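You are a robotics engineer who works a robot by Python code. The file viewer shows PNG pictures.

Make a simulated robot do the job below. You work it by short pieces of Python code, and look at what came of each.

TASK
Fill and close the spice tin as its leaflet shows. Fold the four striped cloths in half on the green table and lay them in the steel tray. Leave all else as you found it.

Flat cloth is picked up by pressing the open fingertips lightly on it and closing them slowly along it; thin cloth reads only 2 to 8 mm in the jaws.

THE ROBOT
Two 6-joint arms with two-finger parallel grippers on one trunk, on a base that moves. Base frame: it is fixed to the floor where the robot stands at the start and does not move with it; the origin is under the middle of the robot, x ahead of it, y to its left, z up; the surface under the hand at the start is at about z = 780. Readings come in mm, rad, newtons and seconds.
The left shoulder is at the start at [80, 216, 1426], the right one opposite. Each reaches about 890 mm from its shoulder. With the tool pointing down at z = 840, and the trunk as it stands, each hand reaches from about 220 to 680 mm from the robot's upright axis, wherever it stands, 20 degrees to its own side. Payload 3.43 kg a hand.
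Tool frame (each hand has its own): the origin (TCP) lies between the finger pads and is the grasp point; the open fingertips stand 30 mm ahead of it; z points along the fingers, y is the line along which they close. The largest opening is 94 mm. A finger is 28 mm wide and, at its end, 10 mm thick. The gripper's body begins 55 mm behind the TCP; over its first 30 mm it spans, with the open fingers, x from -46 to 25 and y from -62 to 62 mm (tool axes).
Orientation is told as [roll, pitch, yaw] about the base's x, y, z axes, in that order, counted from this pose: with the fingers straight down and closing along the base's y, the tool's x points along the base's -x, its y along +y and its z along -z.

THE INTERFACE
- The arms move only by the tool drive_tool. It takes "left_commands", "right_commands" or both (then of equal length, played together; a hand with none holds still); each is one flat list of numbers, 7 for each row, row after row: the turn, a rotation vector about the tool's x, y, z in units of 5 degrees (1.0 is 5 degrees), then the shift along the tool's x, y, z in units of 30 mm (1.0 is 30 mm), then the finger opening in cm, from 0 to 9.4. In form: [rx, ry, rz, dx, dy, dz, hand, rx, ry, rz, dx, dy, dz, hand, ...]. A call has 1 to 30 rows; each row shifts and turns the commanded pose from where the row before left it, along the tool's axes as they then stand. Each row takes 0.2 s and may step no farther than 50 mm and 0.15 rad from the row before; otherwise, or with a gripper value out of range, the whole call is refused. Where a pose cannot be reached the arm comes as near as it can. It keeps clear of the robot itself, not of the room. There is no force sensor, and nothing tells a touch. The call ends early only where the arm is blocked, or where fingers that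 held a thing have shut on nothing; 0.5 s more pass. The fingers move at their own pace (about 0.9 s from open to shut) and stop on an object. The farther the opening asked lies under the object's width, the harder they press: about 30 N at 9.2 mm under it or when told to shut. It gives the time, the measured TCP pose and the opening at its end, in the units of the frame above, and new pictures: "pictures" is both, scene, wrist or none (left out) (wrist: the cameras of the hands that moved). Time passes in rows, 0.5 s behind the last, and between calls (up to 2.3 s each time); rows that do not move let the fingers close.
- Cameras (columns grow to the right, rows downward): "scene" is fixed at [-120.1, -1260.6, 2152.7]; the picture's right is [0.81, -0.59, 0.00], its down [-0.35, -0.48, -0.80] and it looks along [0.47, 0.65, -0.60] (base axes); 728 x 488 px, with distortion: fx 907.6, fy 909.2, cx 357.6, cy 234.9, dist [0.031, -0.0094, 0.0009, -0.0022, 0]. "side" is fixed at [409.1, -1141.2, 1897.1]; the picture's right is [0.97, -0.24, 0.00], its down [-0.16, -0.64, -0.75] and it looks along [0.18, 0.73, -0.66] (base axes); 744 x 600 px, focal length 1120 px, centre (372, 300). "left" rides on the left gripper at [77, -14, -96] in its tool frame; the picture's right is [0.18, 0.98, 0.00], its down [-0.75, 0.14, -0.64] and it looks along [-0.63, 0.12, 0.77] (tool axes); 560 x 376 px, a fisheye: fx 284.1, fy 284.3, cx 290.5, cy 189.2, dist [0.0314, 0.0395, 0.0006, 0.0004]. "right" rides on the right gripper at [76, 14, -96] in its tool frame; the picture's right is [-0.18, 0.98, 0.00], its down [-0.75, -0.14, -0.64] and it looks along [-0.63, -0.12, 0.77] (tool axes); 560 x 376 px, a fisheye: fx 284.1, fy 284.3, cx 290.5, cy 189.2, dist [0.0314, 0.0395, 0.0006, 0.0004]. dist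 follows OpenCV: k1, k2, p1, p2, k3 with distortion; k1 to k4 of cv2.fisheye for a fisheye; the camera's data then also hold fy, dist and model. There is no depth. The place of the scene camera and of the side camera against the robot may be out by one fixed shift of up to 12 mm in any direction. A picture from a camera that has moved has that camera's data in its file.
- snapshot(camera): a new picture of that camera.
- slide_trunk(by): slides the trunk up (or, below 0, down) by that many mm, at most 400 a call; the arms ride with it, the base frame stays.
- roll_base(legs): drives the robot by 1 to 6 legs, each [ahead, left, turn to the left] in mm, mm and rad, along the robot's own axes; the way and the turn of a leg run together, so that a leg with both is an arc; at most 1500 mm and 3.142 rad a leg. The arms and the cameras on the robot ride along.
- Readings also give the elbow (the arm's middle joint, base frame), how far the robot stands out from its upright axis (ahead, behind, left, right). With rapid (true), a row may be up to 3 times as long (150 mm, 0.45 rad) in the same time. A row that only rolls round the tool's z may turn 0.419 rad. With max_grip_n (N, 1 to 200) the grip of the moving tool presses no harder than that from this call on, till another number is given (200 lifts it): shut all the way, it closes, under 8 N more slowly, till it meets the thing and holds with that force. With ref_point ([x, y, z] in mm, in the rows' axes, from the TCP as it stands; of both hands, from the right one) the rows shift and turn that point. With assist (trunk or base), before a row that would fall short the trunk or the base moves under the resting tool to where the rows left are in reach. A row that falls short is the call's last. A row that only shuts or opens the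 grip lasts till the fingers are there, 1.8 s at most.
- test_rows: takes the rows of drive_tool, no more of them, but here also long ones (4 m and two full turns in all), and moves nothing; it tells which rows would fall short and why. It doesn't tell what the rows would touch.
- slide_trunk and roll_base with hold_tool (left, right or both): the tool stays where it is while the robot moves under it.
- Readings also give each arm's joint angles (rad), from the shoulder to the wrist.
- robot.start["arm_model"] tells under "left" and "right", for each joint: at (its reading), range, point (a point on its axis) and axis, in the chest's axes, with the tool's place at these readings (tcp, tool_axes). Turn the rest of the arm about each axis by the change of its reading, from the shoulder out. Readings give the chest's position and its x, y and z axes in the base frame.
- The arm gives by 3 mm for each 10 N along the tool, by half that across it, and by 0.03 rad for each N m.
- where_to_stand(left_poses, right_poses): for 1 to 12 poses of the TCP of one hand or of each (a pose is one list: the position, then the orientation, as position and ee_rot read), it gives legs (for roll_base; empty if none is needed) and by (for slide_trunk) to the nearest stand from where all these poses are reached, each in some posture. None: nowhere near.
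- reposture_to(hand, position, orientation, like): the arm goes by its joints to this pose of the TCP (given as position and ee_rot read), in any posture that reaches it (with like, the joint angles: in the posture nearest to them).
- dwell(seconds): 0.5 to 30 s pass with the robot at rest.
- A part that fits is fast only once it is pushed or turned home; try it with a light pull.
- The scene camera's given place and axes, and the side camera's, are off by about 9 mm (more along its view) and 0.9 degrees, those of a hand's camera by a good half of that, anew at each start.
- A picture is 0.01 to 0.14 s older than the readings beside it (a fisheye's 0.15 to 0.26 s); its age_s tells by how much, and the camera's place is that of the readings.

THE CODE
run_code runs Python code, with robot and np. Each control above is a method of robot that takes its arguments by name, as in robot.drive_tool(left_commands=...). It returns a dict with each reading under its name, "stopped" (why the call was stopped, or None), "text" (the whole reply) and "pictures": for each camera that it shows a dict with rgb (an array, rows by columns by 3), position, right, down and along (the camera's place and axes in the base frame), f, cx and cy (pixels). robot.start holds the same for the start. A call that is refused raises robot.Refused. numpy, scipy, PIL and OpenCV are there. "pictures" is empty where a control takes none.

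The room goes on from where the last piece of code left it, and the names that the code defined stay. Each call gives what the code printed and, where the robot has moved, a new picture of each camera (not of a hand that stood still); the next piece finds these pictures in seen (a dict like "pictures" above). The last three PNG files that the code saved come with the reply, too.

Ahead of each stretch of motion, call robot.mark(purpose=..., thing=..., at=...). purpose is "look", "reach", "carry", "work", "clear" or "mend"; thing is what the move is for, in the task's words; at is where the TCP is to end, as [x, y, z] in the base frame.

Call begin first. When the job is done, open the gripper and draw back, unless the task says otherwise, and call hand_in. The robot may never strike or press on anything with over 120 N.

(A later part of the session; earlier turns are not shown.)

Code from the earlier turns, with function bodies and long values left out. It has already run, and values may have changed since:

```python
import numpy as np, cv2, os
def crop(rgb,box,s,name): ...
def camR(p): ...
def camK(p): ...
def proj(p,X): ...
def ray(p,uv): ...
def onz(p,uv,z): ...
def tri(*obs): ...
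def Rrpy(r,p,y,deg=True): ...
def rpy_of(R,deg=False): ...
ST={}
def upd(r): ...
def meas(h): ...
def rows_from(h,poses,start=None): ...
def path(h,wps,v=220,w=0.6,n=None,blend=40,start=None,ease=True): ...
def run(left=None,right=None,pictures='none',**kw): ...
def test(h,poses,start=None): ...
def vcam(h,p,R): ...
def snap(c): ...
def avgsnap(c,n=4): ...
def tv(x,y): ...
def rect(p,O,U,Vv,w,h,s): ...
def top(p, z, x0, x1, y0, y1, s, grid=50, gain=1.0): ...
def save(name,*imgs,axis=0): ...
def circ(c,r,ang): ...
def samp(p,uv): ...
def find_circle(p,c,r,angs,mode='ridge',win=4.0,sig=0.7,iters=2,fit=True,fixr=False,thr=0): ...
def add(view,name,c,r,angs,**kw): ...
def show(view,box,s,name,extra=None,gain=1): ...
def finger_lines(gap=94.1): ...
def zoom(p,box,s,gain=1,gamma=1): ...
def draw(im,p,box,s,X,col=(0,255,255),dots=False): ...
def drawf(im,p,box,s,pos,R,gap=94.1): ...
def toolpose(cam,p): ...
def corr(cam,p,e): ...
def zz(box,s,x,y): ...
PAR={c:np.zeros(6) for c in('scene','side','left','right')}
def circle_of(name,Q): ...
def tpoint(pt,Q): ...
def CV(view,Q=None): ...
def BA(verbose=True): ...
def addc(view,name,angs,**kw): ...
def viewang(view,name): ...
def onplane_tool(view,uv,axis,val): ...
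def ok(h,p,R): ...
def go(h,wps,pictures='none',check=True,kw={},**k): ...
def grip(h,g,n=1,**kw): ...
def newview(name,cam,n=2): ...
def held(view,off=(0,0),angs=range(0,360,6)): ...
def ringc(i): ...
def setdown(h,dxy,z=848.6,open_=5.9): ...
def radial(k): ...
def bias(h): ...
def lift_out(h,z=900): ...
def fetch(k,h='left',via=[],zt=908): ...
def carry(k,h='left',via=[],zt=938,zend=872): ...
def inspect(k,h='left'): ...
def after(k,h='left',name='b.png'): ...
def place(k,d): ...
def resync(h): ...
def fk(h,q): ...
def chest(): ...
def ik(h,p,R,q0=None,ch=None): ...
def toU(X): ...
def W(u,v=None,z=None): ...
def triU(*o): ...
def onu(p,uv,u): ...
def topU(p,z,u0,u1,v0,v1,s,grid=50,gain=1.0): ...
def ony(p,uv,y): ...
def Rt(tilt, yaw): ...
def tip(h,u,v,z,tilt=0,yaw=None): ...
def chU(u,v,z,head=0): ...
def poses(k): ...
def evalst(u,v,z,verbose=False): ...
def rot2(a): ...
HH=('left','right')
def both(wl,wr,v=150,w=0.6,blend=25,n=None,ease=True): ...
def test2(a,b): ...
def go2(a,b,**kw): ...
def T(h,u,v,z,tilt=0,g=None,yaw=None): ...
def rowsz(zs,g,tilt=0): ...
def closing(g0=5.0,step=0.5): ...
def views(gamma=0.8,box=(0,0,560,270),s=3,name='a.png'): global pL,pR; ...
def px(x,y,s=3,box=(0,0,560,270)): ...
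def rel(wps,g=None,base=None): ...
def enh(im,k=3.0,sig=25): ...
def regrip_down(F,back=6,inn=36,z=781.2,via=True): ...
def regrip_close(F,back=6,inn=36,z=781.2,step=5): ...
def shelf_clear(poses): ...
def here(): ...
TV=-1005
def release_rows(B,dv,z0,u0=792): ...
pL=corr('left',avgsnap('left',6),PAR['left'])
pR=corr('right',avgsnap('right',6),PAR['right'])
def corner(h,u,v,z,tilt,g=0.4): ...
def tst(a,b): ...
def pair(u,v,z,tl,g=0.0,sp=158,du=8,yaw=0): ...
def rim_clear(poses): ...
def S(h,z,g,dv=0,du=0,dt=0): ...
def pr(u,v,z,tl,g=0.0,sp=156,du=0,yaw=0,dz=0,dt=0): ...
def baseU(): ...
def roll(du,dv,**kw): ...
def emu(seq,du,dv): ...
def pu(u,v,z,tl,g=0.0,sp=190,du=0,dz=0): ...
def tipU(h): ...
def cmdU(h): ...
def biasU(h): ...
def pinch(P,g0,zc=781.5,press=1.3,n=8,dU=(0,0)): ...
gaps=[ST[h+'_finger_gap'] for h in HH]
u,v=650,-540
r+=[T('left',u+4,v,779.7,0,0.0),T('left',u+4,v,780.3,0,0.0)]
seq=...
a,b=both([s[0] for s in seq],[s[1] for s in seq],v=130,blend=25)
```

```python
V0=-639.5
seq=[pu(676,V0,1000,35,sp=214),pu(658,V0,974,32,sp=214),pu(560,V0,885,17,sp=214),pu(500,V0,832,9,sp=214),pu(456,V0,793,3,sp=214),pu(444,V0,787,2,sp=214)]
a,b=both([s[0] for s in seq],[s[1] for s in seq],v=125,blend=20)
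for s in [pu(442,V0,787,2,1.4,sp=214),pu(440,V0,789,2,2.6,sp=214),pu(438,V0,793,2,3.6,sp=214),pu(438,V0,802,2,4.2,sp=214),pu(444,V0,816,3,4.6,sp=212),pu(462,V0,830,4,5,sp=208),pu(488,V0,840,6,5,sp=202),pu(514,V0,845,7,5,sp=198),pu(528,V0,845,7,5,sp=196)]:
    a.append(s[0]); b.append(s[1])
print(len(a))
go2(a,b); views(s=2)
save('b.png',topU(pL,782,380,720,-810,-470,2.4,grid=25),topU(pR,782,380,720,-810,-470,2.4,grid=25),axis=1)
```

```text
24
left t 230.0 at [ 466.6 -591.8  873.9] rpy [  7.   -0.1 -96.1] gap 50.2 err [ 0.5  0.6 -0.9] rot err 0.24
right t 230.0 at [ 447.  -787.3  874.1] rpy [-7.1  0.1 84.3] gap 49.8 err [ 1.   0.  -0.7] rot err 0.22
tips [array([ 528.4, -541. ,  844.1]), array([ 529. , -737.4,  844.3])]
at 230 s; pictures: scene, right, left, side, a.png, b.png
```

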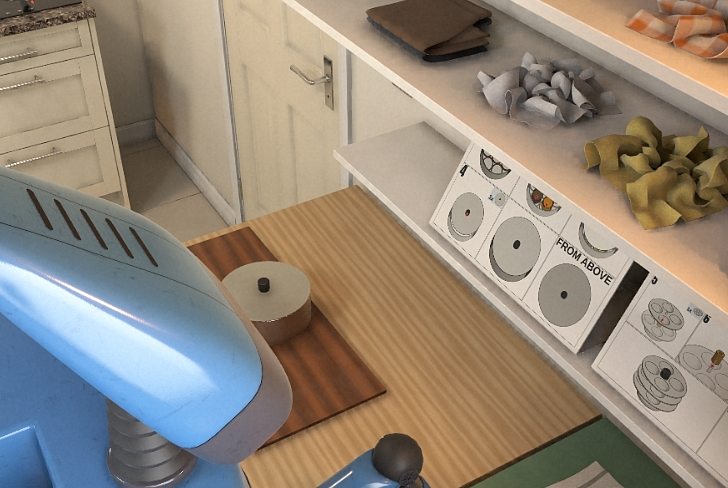

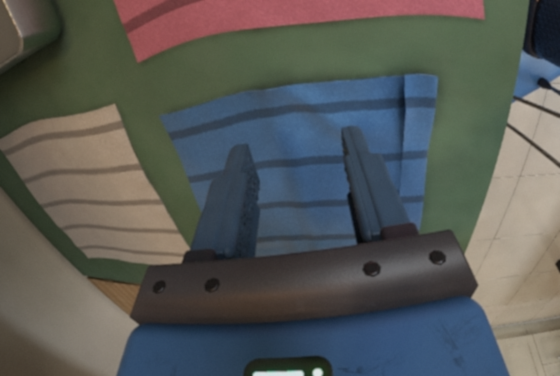

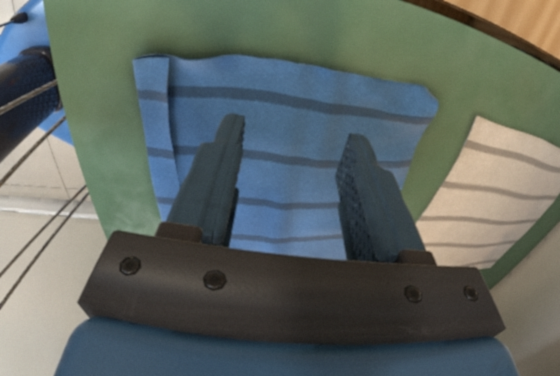

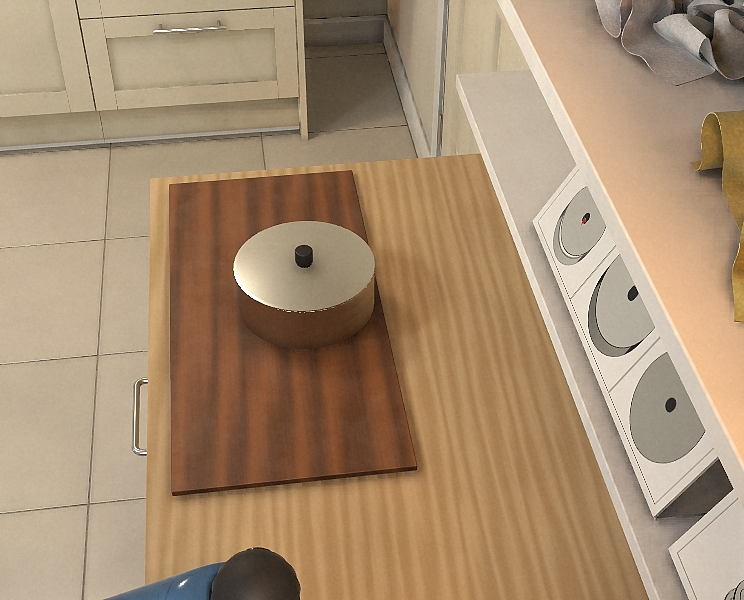

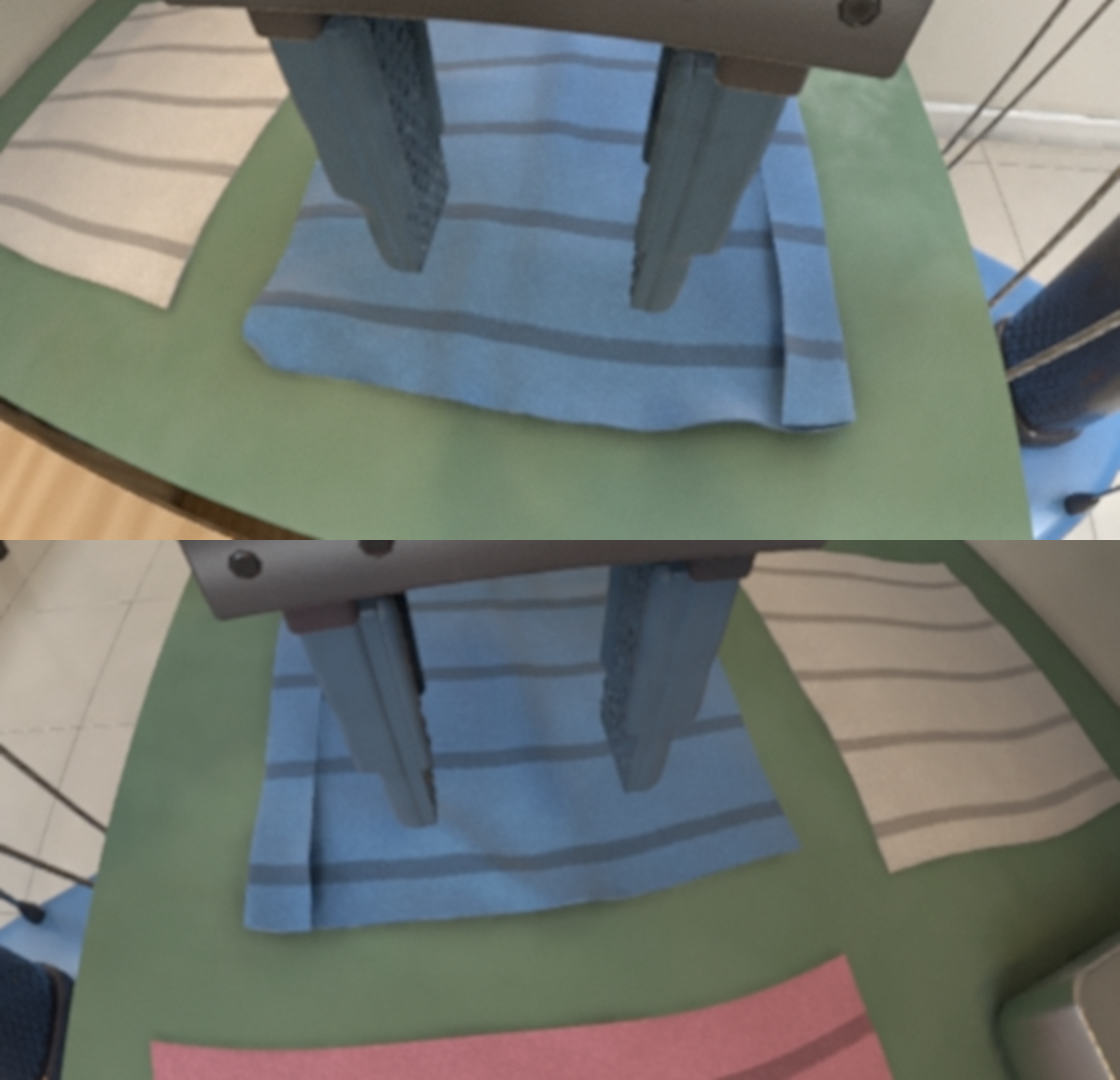

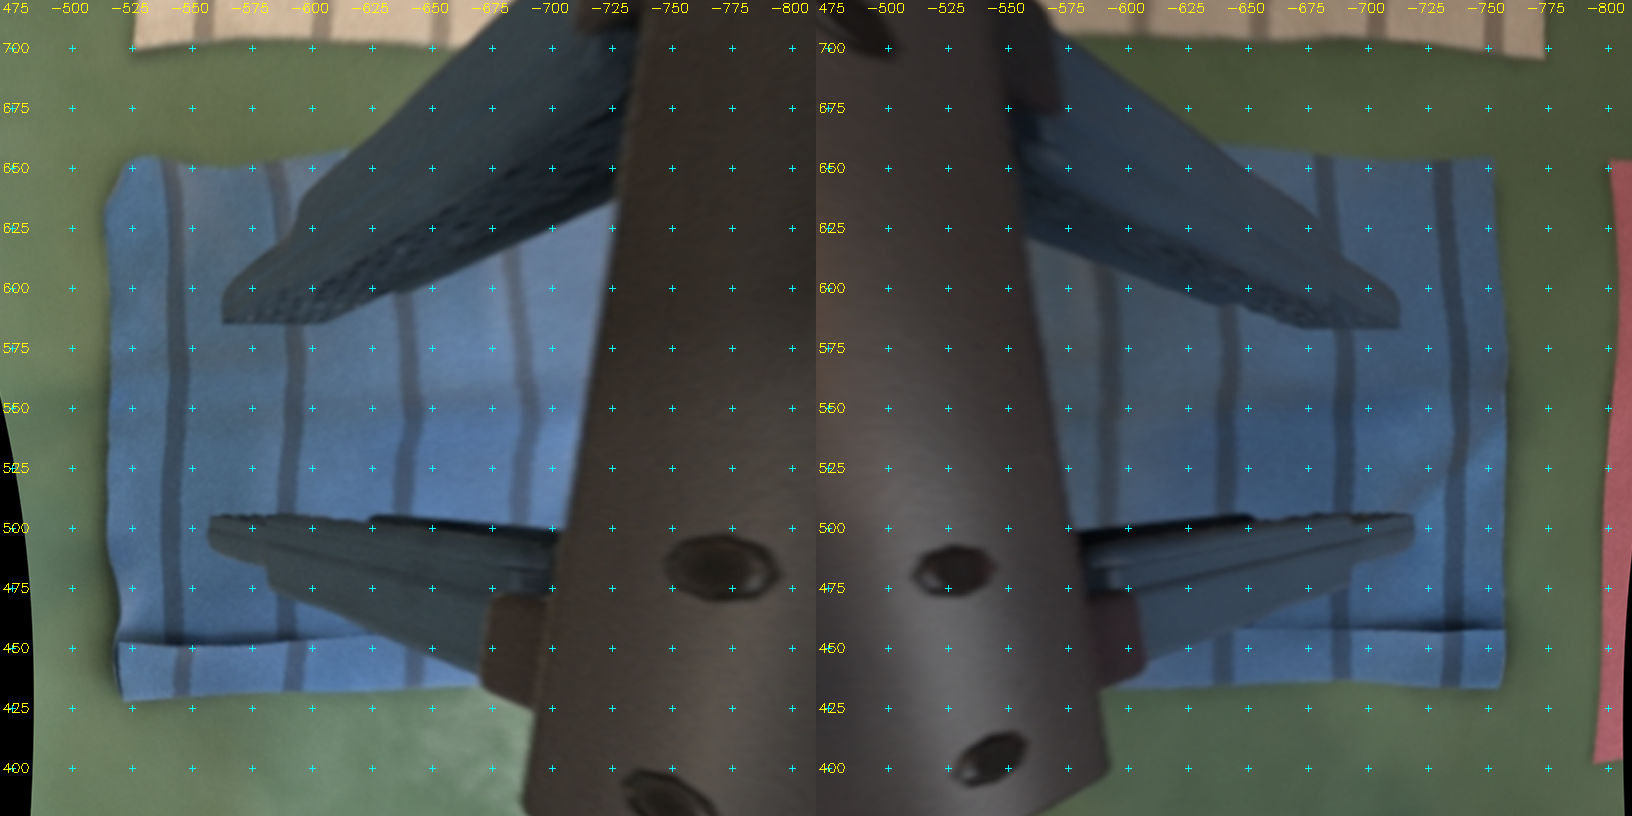

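```python
def pinch2(P,g0=5.0,zc=781.5,press=1.6,gs=(4.0,3.0,2.0,1.2,0.0),via=None):
    wl,wr=[[T(h,*P[h],812,1,g0),T(h,*P[h],788,0,g0)] for h in HH]
    a,b=both(wl,wr,v=110,blend=12)
    out=[a,b]
    for i,h in enumerate(HH):
        z=zc-press-biasU(h)[2]
        out[i]+=[T(h,*P[h],z+3,0,g0),T(h,*P[h],z,0,g0)]+[T(h,*P[h],z,0,float(g)) for g in gs]
    return go2(*out)
P=dict(left=(516.5,-544),right=(518,-729.5))
robot.mark(purpose='reach',thing='blue striped cloth (middle line)',at=list(T('left',*P['left'],781,0,5)[0]))
pinch2(P); views(s=2)
```

```text
left t 238.4 at [ 458.4 -593.4  811.6] rpy [  0.2   0.2 -96.1] gap 2.6 err [0.3 0.7 0.8] rot err 0.32
right t 238.4 at [ 441.3 -777.8  811.5] rpy [-0.2  0.  84.2] gap 7.6 err [0.8 0.9 0.9] rot err 0.20
tips [array([ 516.9, -543.2,  781.6]), array([ 518.8, -728.5,  781.5])]
at 238 s; pictures: scene, right, left, side, a.png
```

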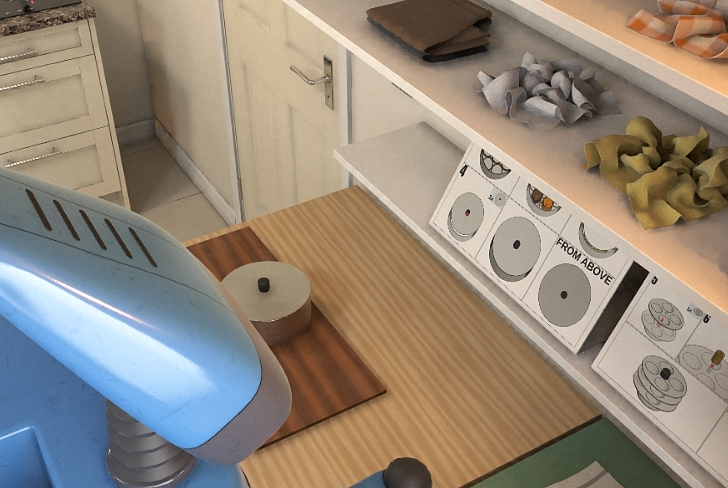

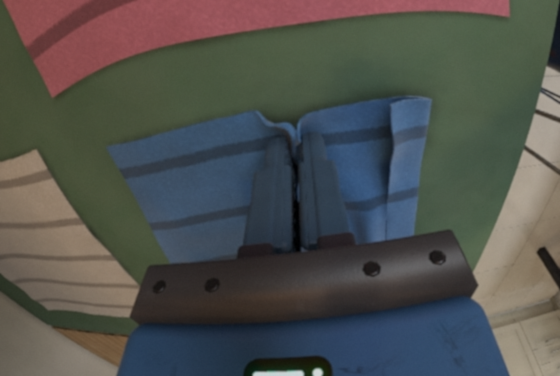

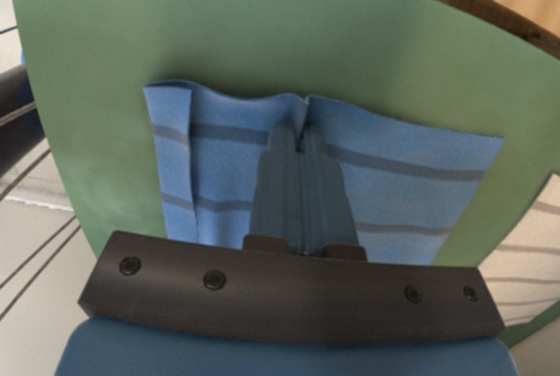

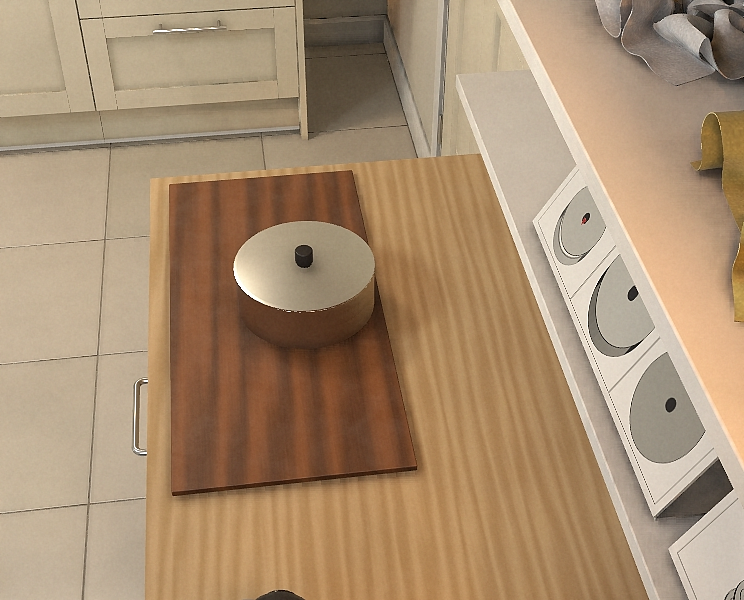

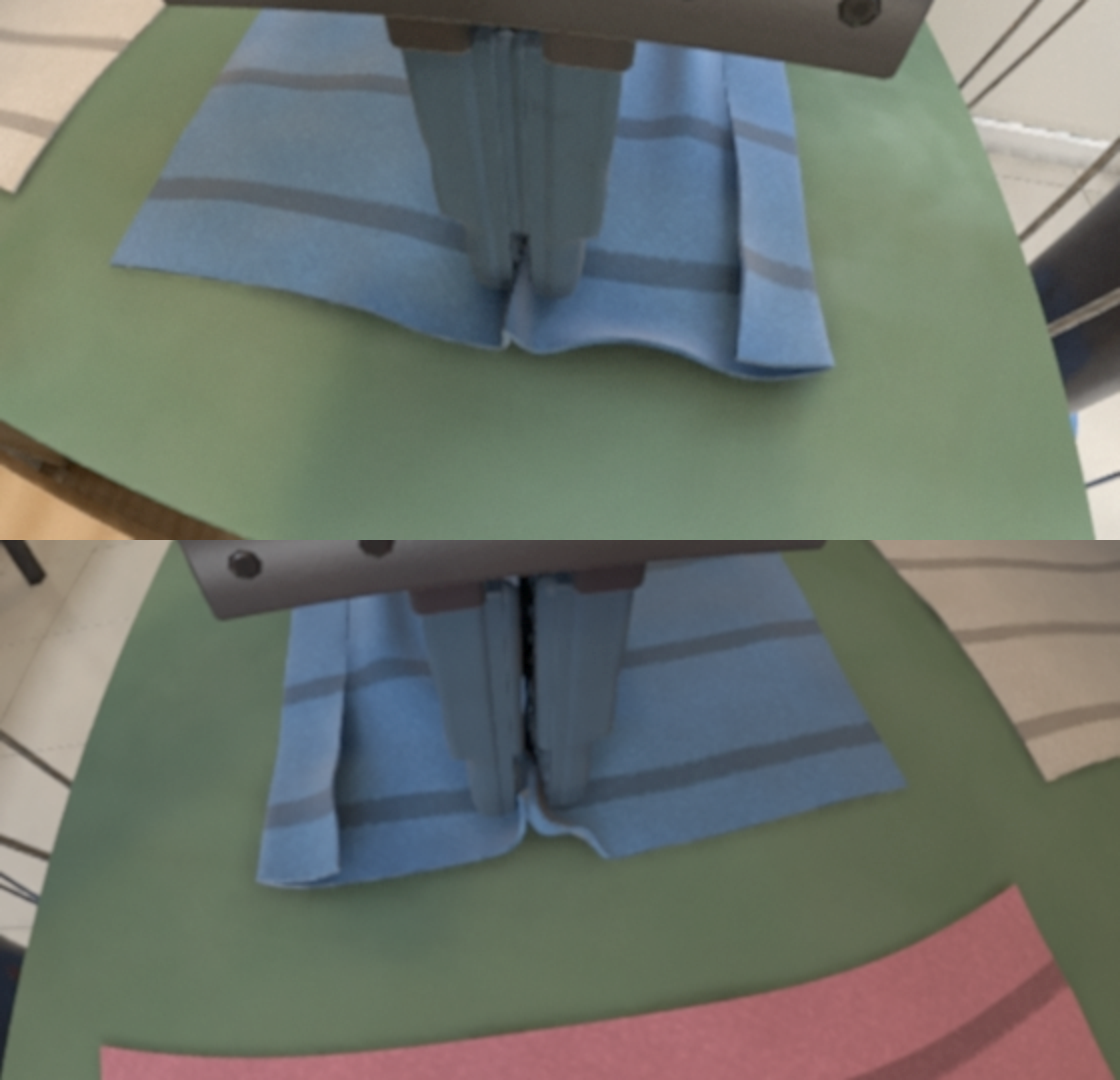

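```python
V0=-636.7; SP=186
robot.mark(purpose='work',thing='blue striped cloth (fold in half)',at=list(T('left',660,V0+93,955,27,0)[0]))
seq=[pu(520,V0,815,3,sp=SP,du=1),pu(545,V0,875,13,sp=SP),pu(600,V0,930,22,sp=SP),pu(670,V0,958,28,sp=SP)]
a,b=both([s[0] for s in seq],[s[1] for s in seq],v=130,blend=30); print(len(a))
go2(a,b); views(s=2)
```

```text
11
left t 241.1 at [ 597.1 -607.3  984. ] rpy [ 28.   -0.3 -96.2] gap 2.6 err [ 0.3  0.7 -0.5] rot err 0.43
right t 241.1 at [ 578.6 -792.6  983.4] rpy [-27.9   0.2  84.2] gap 2.6 err [ 0.9  0.5 -1.1] rot err 0.22
tips [array([ 670.3, -543.1,  957.5]), array([ 670.8, -729.2,  956.9])]
at 242 s; pictures: scene, right, left, side, a.png
```

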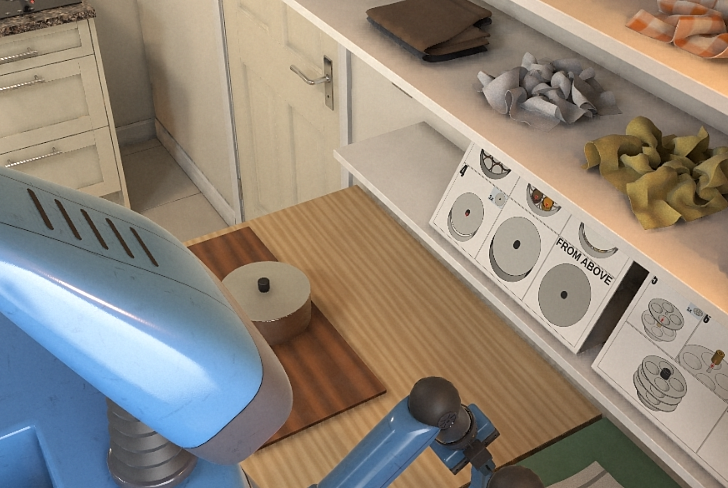

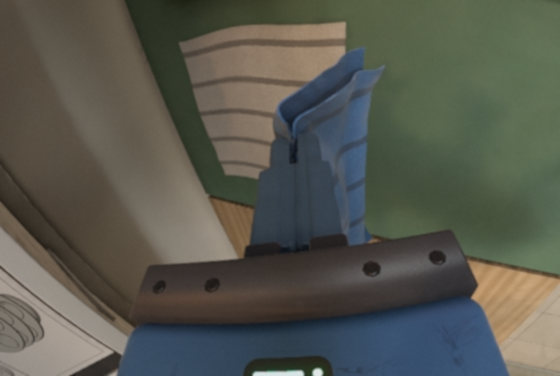

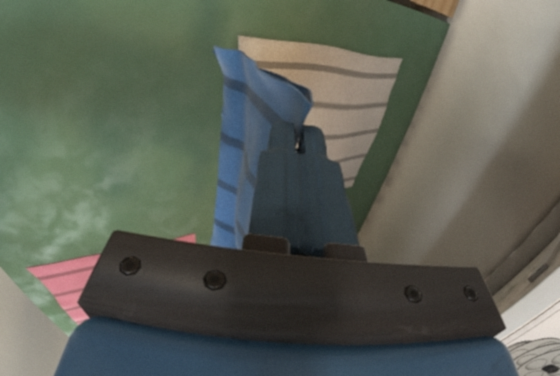

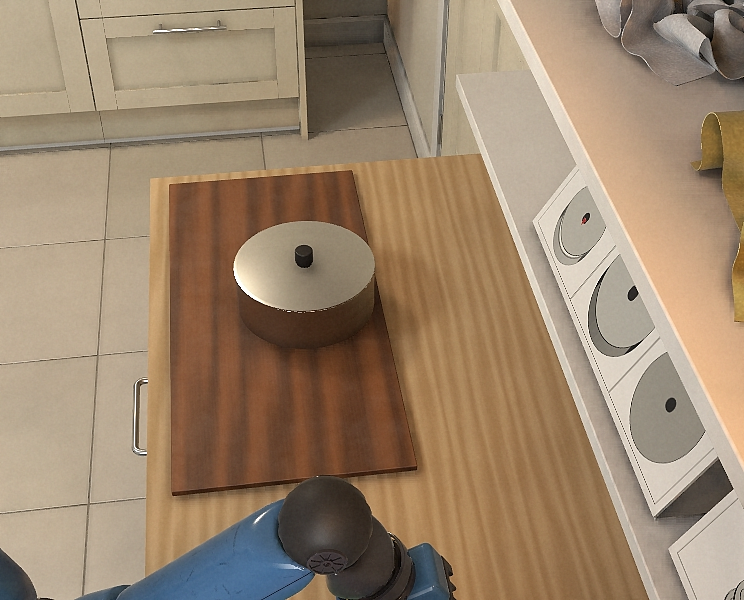

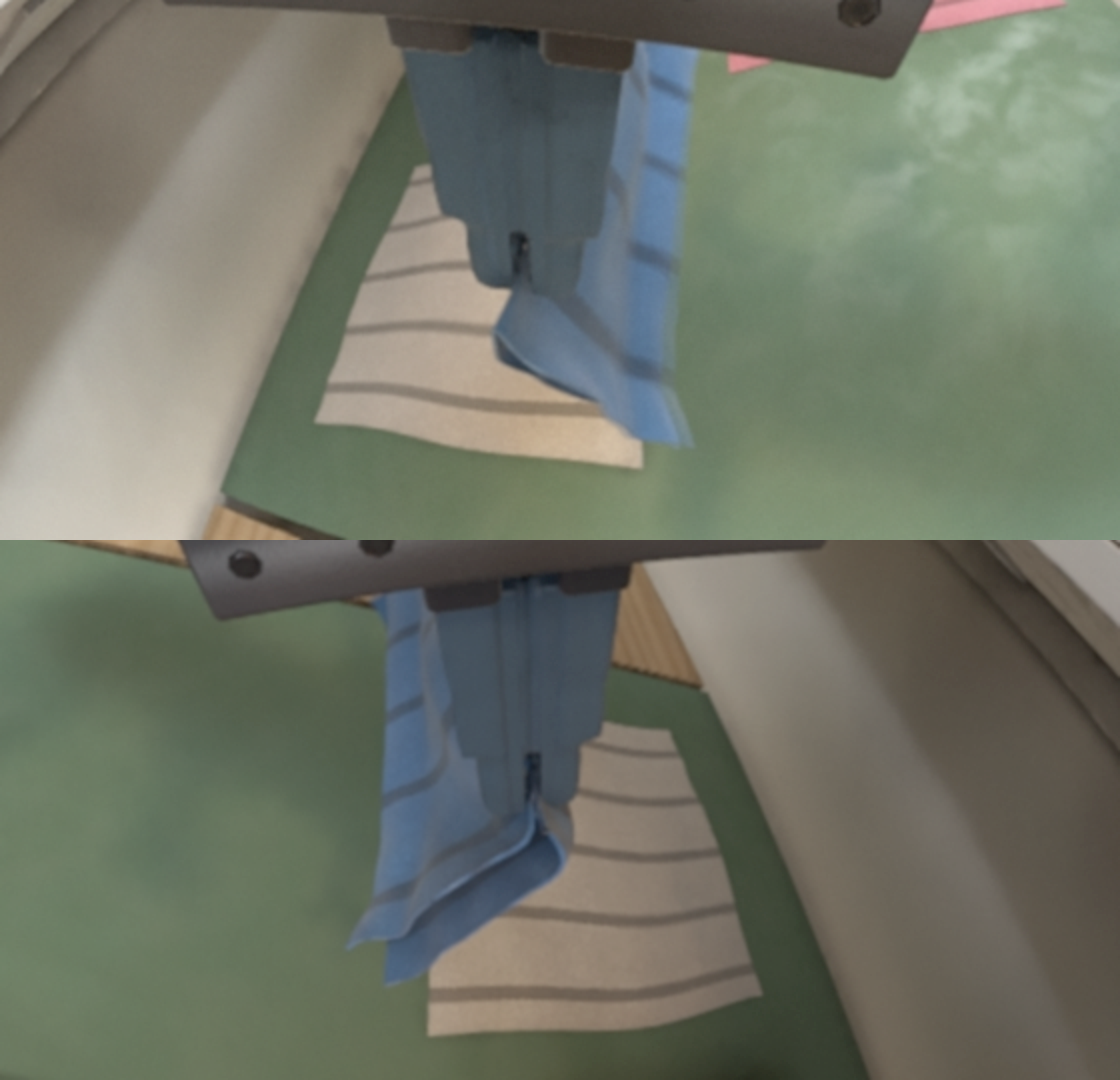

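```python
views(box=(150,10,450,260),s=3)
for h in HH: print(h,toU(corr(h,snap(h),PAR[h])['position']).round(1))
```

```text
left [ 599.9 -471.1 1058.4]
right [ 597.5 -814.5 1069.1]
at 243 s; pictures: a.png
```

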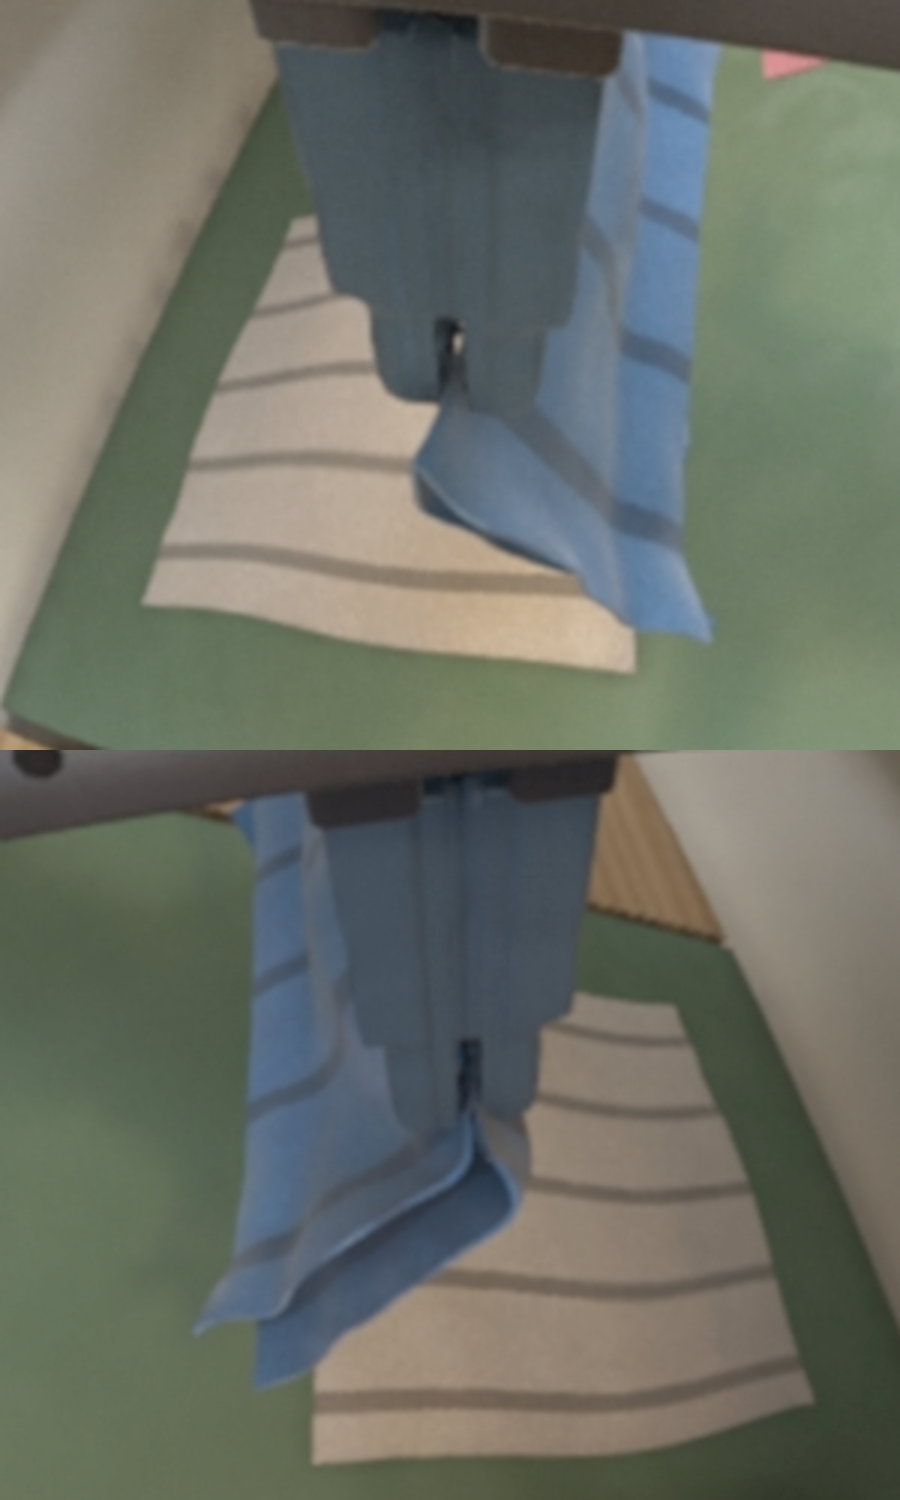

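```python
def onv(p,uv,v):
    D=toU(ray(p,uv)[0]); o=toU(p['position']); return (o+D*(v-o[1])/D[1]).round(1)
bx=(150,10,450,260)
for nm,p,v,pts in (('R',pR,-758,[(195,1333),(278,1312),(258,1386),(515,1205),(470,1160),(475,1110)]),('L',pL,-515,[(712,641),(630,624),(580,575),(416,465),(425,510)])):
    for q in pts: print(nm,q,onv(p,px(*q,3,bx),v))
print('stripe R', [onv(pR,px(*q,3,bx),-735) for q in [(232,1262),(295,1240),(250,1110)]])
print('stripe L', [onv(pL,px(*q,3,bx),-541) for q in [(682,537),(612,515)]])
```

```text
R (195, 1333) [ 637.7 -758.   883.9]
R (278, 1312) [ 652.  -758.   900.4]
R (258, 1386) [ 665.4 -758.   834.4]
R (515, 1205) [ 677.3 -758.   956.8]
R (470, 1160) [ 660.8 -758.   971.3]
R (475, 1110) [ 654.4 -758.   985. ]
L (712, 641) [ 650.2 -515.   873.1]
L (630, 624) [ 663.9 -515.   888.3]
L (580, 575) [ 661.4 -515.   922.3]
L (416, 465) [ 666.3 -515.   969.9]
L (425, 510) [ 674.6 -515.   953.9]
stripe R [array([ 650.8, -735. ,  870. ]), array([ 662.4, -735. ,  886.2]), array([ 635.9, -735. ,  942.5])]
stripe L [array([ 660. , -541. ,  869.9]), array([ 671.7, -541. ,  886.2])]
at 243 s; pictures: none, as the robot has not moved
```

```python
seq=[pu(672,V0,905,24,sp=SP),pu(655,V0,872,22,sp=SP),pu(625,V0,860,20,sp=SP),pu(585,V0,848,17,sp=SP),pu(560,V0,835,16,sp=SP)]
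a,b=both([s[0] for s in seq],[s[1] for s in seq],v=110,blend=15); print(len(a))
robot.mark(purpose='work',thing='blue striped cloth (lay the fold on the green table)',at=list(seq[-1][0][0]))
go2(a,b); views(box=(100,10,460,260),s=3)
```

```text
11
left t 245.6 at [ 494.  -596.3  863.5] rpy [ 16.3   0.  -95.9] gap 2.6 err [ 0.9  1.1 -0.3] rot err 0.33
right t 245.6 at [ 475.  -782.3  862.5] rpy [-15.9  -0.1  84.1] gap 2.6 err [ 0.9  0.1 -1.3] rot err 0.17
tips [array([ 560.9, -542.6,  834.7]), array([ 560.8, -729.5,  833.6])]
at 246 s; pictures: scene, right, left, side, a.png
```

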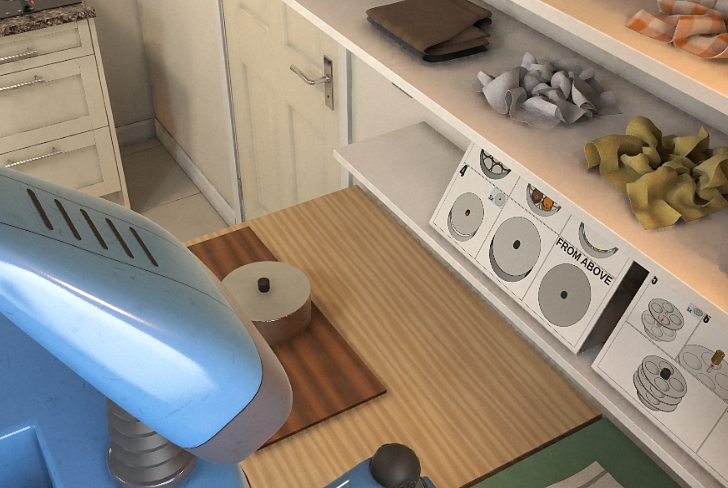

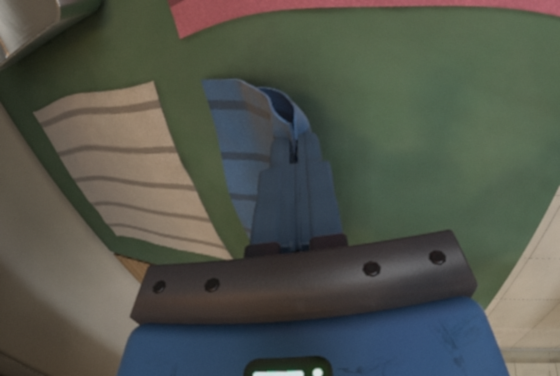

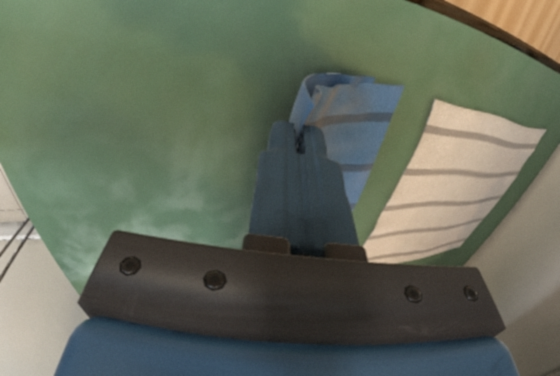

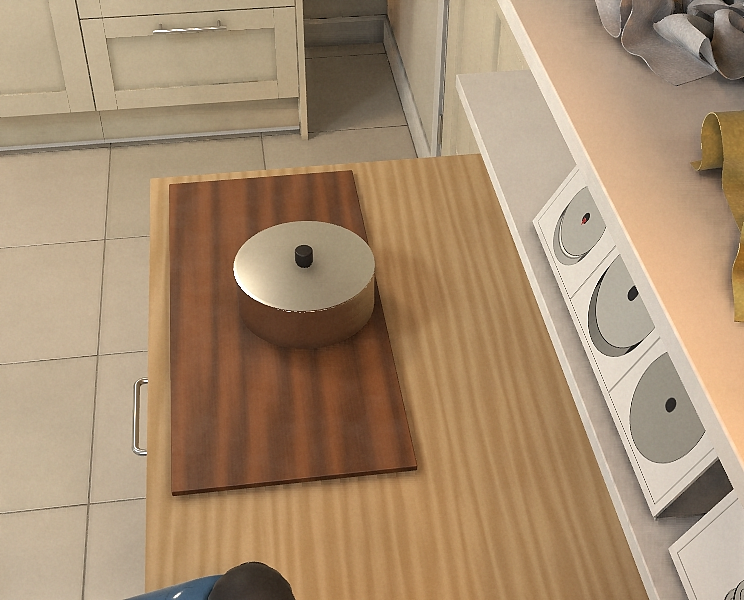

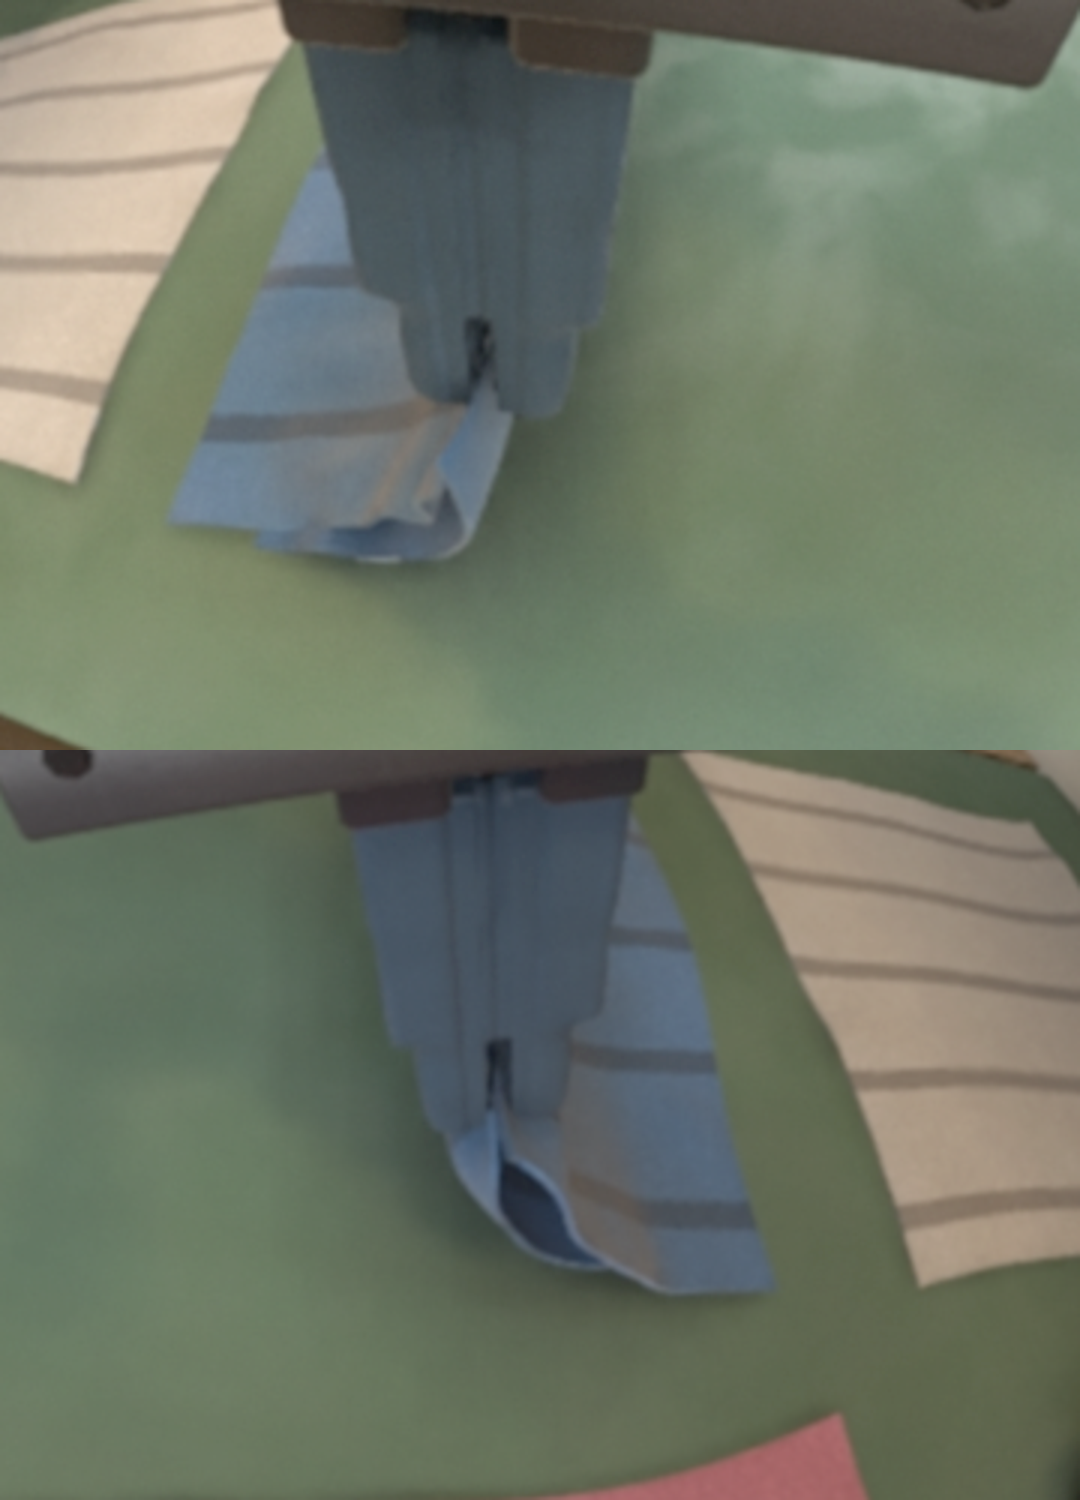

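```python
bx=(100,10,460,260)
for nm,p,pts in (('L',pL,[(167,522),(257,547)]),('R',pR,[(775,1289)])):
    for q in pts: print(nm,q,toU(onz(p,px(*q,3,bx),782.5)[0]).round(1))
seq=[pu(564,V0,880,20,sp=SP),pu(595,V0,930,24,sp=SP),pu(680,V0,958,29,sp=SP)]
a,b=both([s[0] for s in seq],[s[1] for s in seq],v=130,blend=30); print(len(a))
robot.mark(purpose='carry',thing='blue striped cloth (folded) to the steel tray',at=list(T('left',765,-912,795,20,0)[0]))
go2(a,b); views(box=(150,10,450,260),s=3)
```

```text
L (167, 522) [ 661.9 -519.3  782.5]
L (257, 547) [ 632.5 -517.1  782.5]
R (775, 1289) [ 644.8 -765.1  782.5]
9
left t 247.9 at [ 607.1 -608.8  983.9] rpy [ 28.9  -0.1 -95.9] gap 2.6 err [ 0.8  0.2 -0.3] rot err 0.17
right t 247.9 at [ 588.4 -793.6  983.1] rpy [-28.9   0.1  84.2] gap 2.6 err [ 1.2  0.4 -1.1] rot err 0.20
tips [array([ 680.8, -543.5,  957.6]), array([ 681.1, -729.2,  956.8])]
at 248 s; pictures: scene, right, left, side, a.png
```

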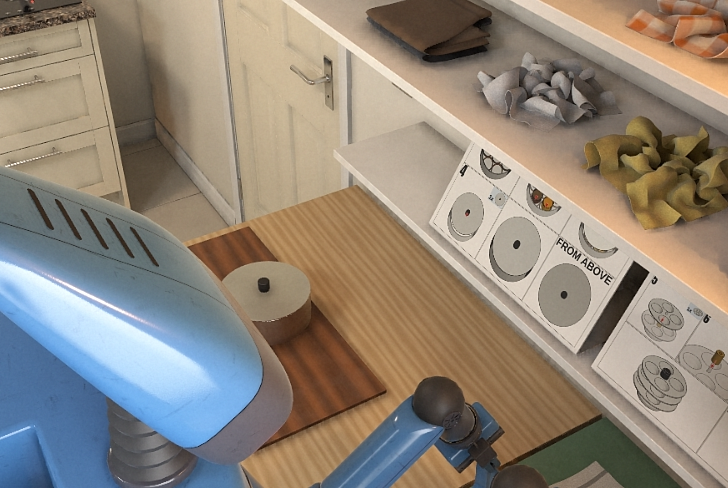

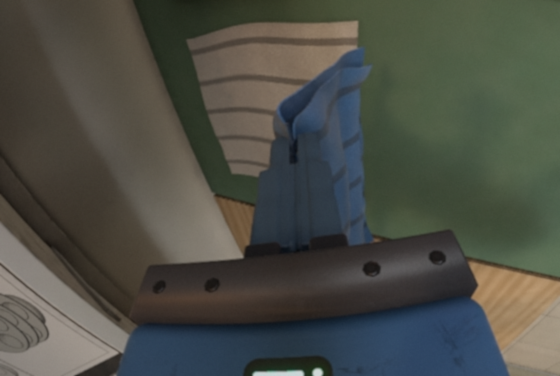

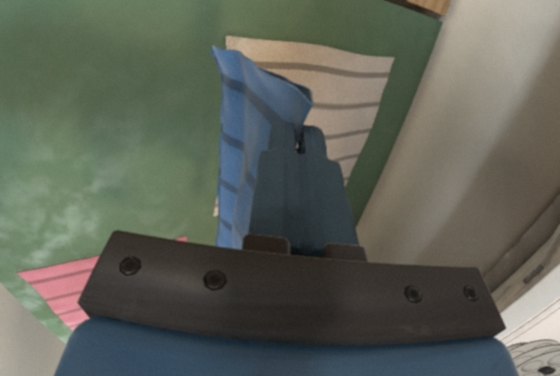

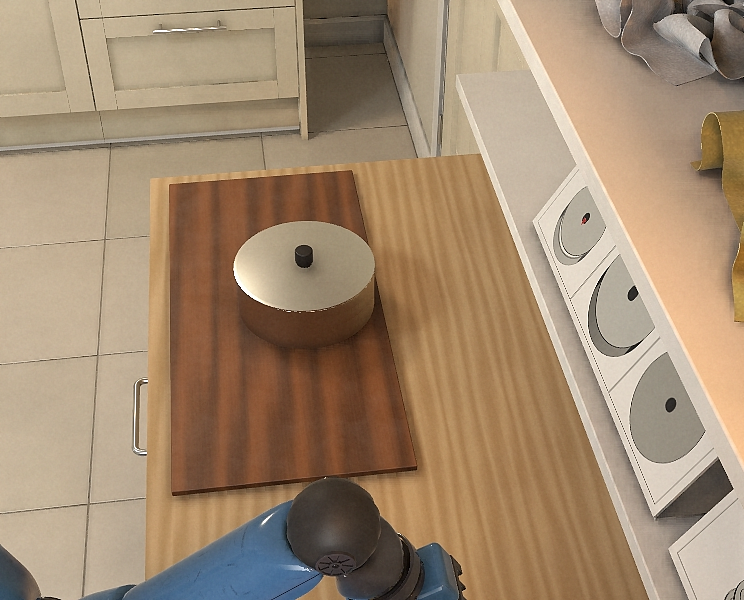

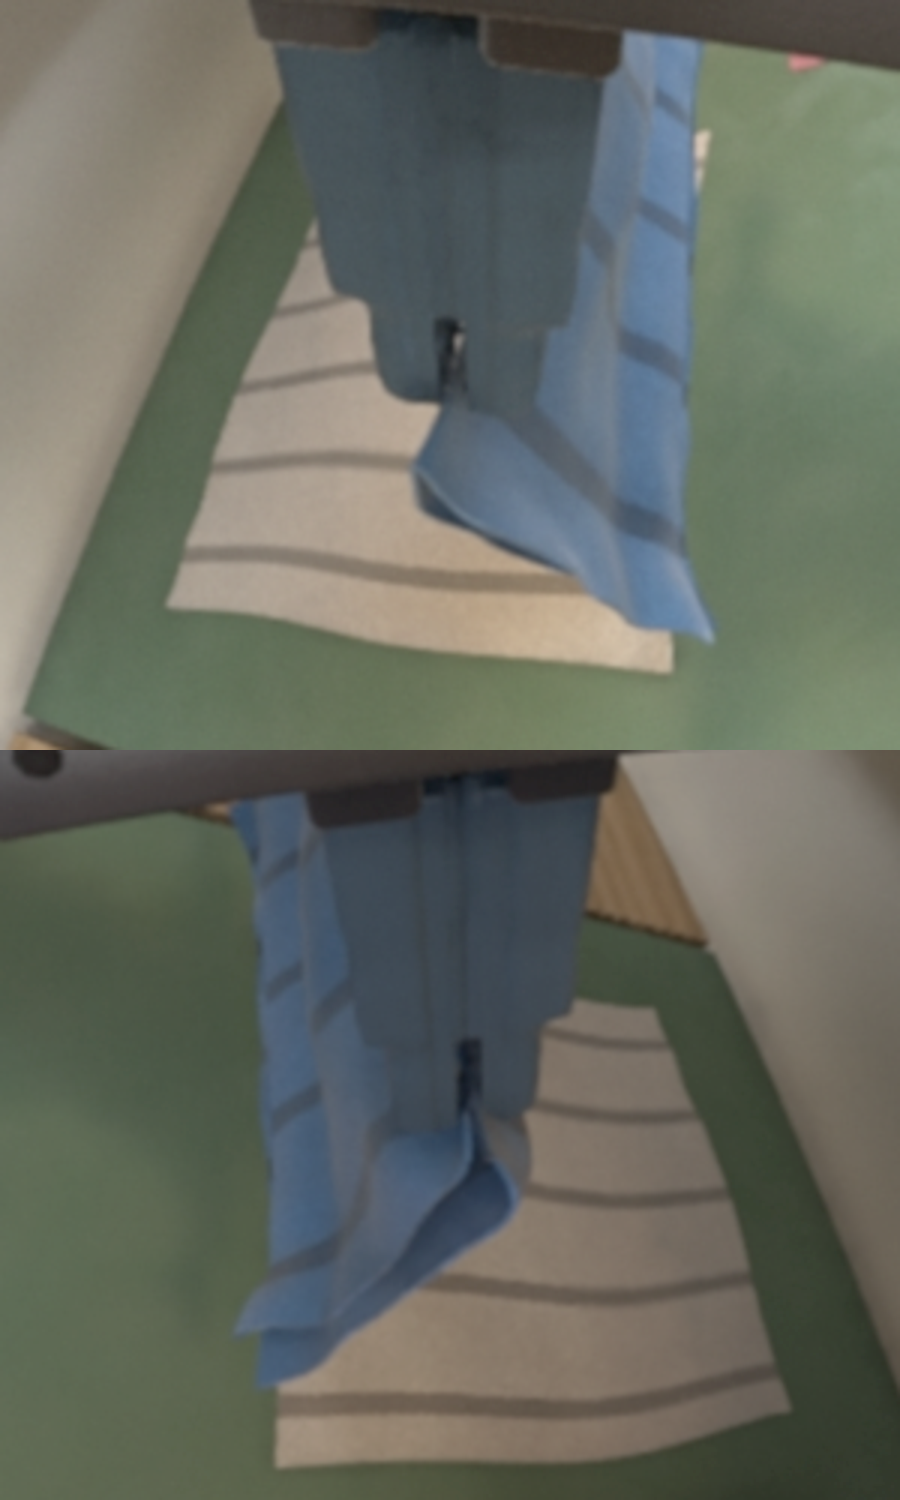

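```python
bu,bv=baseU()[0]
def fold_seq(uc,vc,sp=186):
    return [pu(uc,vc,815,2,5,sp=sp),pu(uc,vc,780,0,5,sp=sp),pu(uc+3,vc,815,3,sp=sp),pu(uc+30,vc,875,14,sp=sp),pu(uc+100,vc,915,20,sp=sp),pu(665,vc,905,22,sp=sp),pu(600,vc,840,18,sp=sp),pu(548,vc,790,16,sp=sp),pu(560,vc,860,18,sp=sp),pu(600,vc,930,24,sp=sp),pu(700,vc,958,30,sp=sp)]
tray_seq=[pu(800,TV,955,38,sp=186),pu(872,TV,920,42,sp=186),pu(893,TV,905,43,sp=186),pu(880,TV,875,41,sp=186),pu(850,TV,864,36,sp=186),pu(815,TV,850,28,sp=186),pu(790,TV,835,24,sp=186),pu(760,TV,795,18,sp=186),pu(745,TV,850,20,2,sp=186)]
for tu,tv in ((107,-1030),(100,-1060),(85,-1060)):
    print(tu,tv,'tray',emu(tray_seq,tu-bu,tv-bv)[:200])
    print('   pink',emu(fold_seq(514,-926),tu-bu,tv-bv)[:200])
    print('   orange',emu(fold_seq(509,-1218,172),tu-bu,tv-bv)[:200])
print([shelf_clear(s) for s in tray_seq],[rim_clear(s) for s in tray_seq],[shelf_clear(s)[1] for s in fold_seq(509,-1218,172)])
```

```text
107 -1030 tray every row is in reach
   pink every row is in reach
   orange every row is in reach
100 -1060 tray every row is in reach
   pink every row is in reach
   orange every row is in reach
85 -1060 tray every row is in reach
   pink every row is in reach
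   orange every row is in reach
[(36, 204), (19, 204), (21, 204), (37, 204), (50, 204), (56, 204), (68, 204), (86, 204), (92, 204)] [158, 121, 105, 80, 78, 70, 63, 50, 100] [-2, -2, -2, -2, -2, -2, -2, -2, -2, -2, -2]
at 248 s; pictures: scene, side
```

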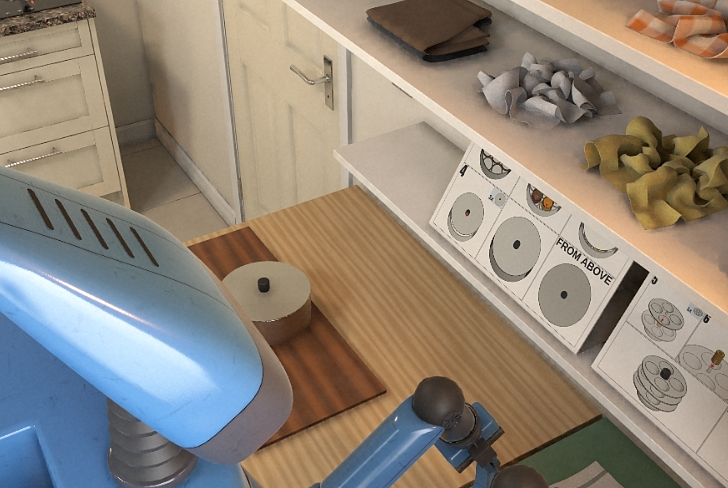

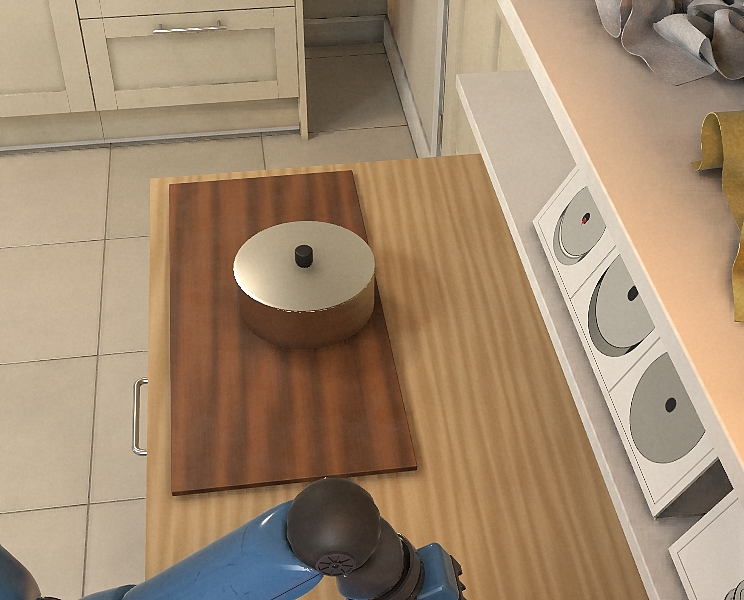

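```python
r=roll(12,-303)
if r['stopped'] is None:
    seq=[pu(790,TV+8,957,37,sp=SP),pu(862,TV,932,43,sp=SP),pu(892,TV,908,44,sp=SP),pu(893,TV,884,42,sp=SP),pu(878,TV,871,40,sp=SP),pu(848,TV,863,35,sp=SP),pu(815,TV,851,28,sp=SP),pu(792,TV,836,24,sp=SP)]
    a,b=both([s[0] for s in seq],[s[1] for s in seq],v=110,blend=14); print(len(a),shelf_clear(a+b),rim_clear(a+b))
    go2(a,b); views(box=(100,10,460,260),s=3)
```

```text
stopped None base (array([  102.3, -1016.9]), np.float64(-0.14)) t 250.4 tips [array([ 690.9, -840.8,  957. ]), array([  691.7, -1026.7,   957.5])] [2.6, 2.6] [-2.9, -1019.9, 1325.9]
18 (19, 204) 63
left t 255.0 at [ 682.2 -988.6  863. ] rpy [ 24.2   0.  -96.1] gap 2.6 err [-0.1 -1.5 -0.4] rot err 0.27
right t 255.0 at [  663.7 -1173.8   863.2] rpy [-23.9   0.   84.2] gap 2.6 err [ 0.5 -1.7 -0.2] rot err 0.15
tips [array([ 792.2, -913.6,  835.6]), array([  792.6, -1099.6,   835.8])]
at 255 s; pictures: scene, right, left, side, a.png
```

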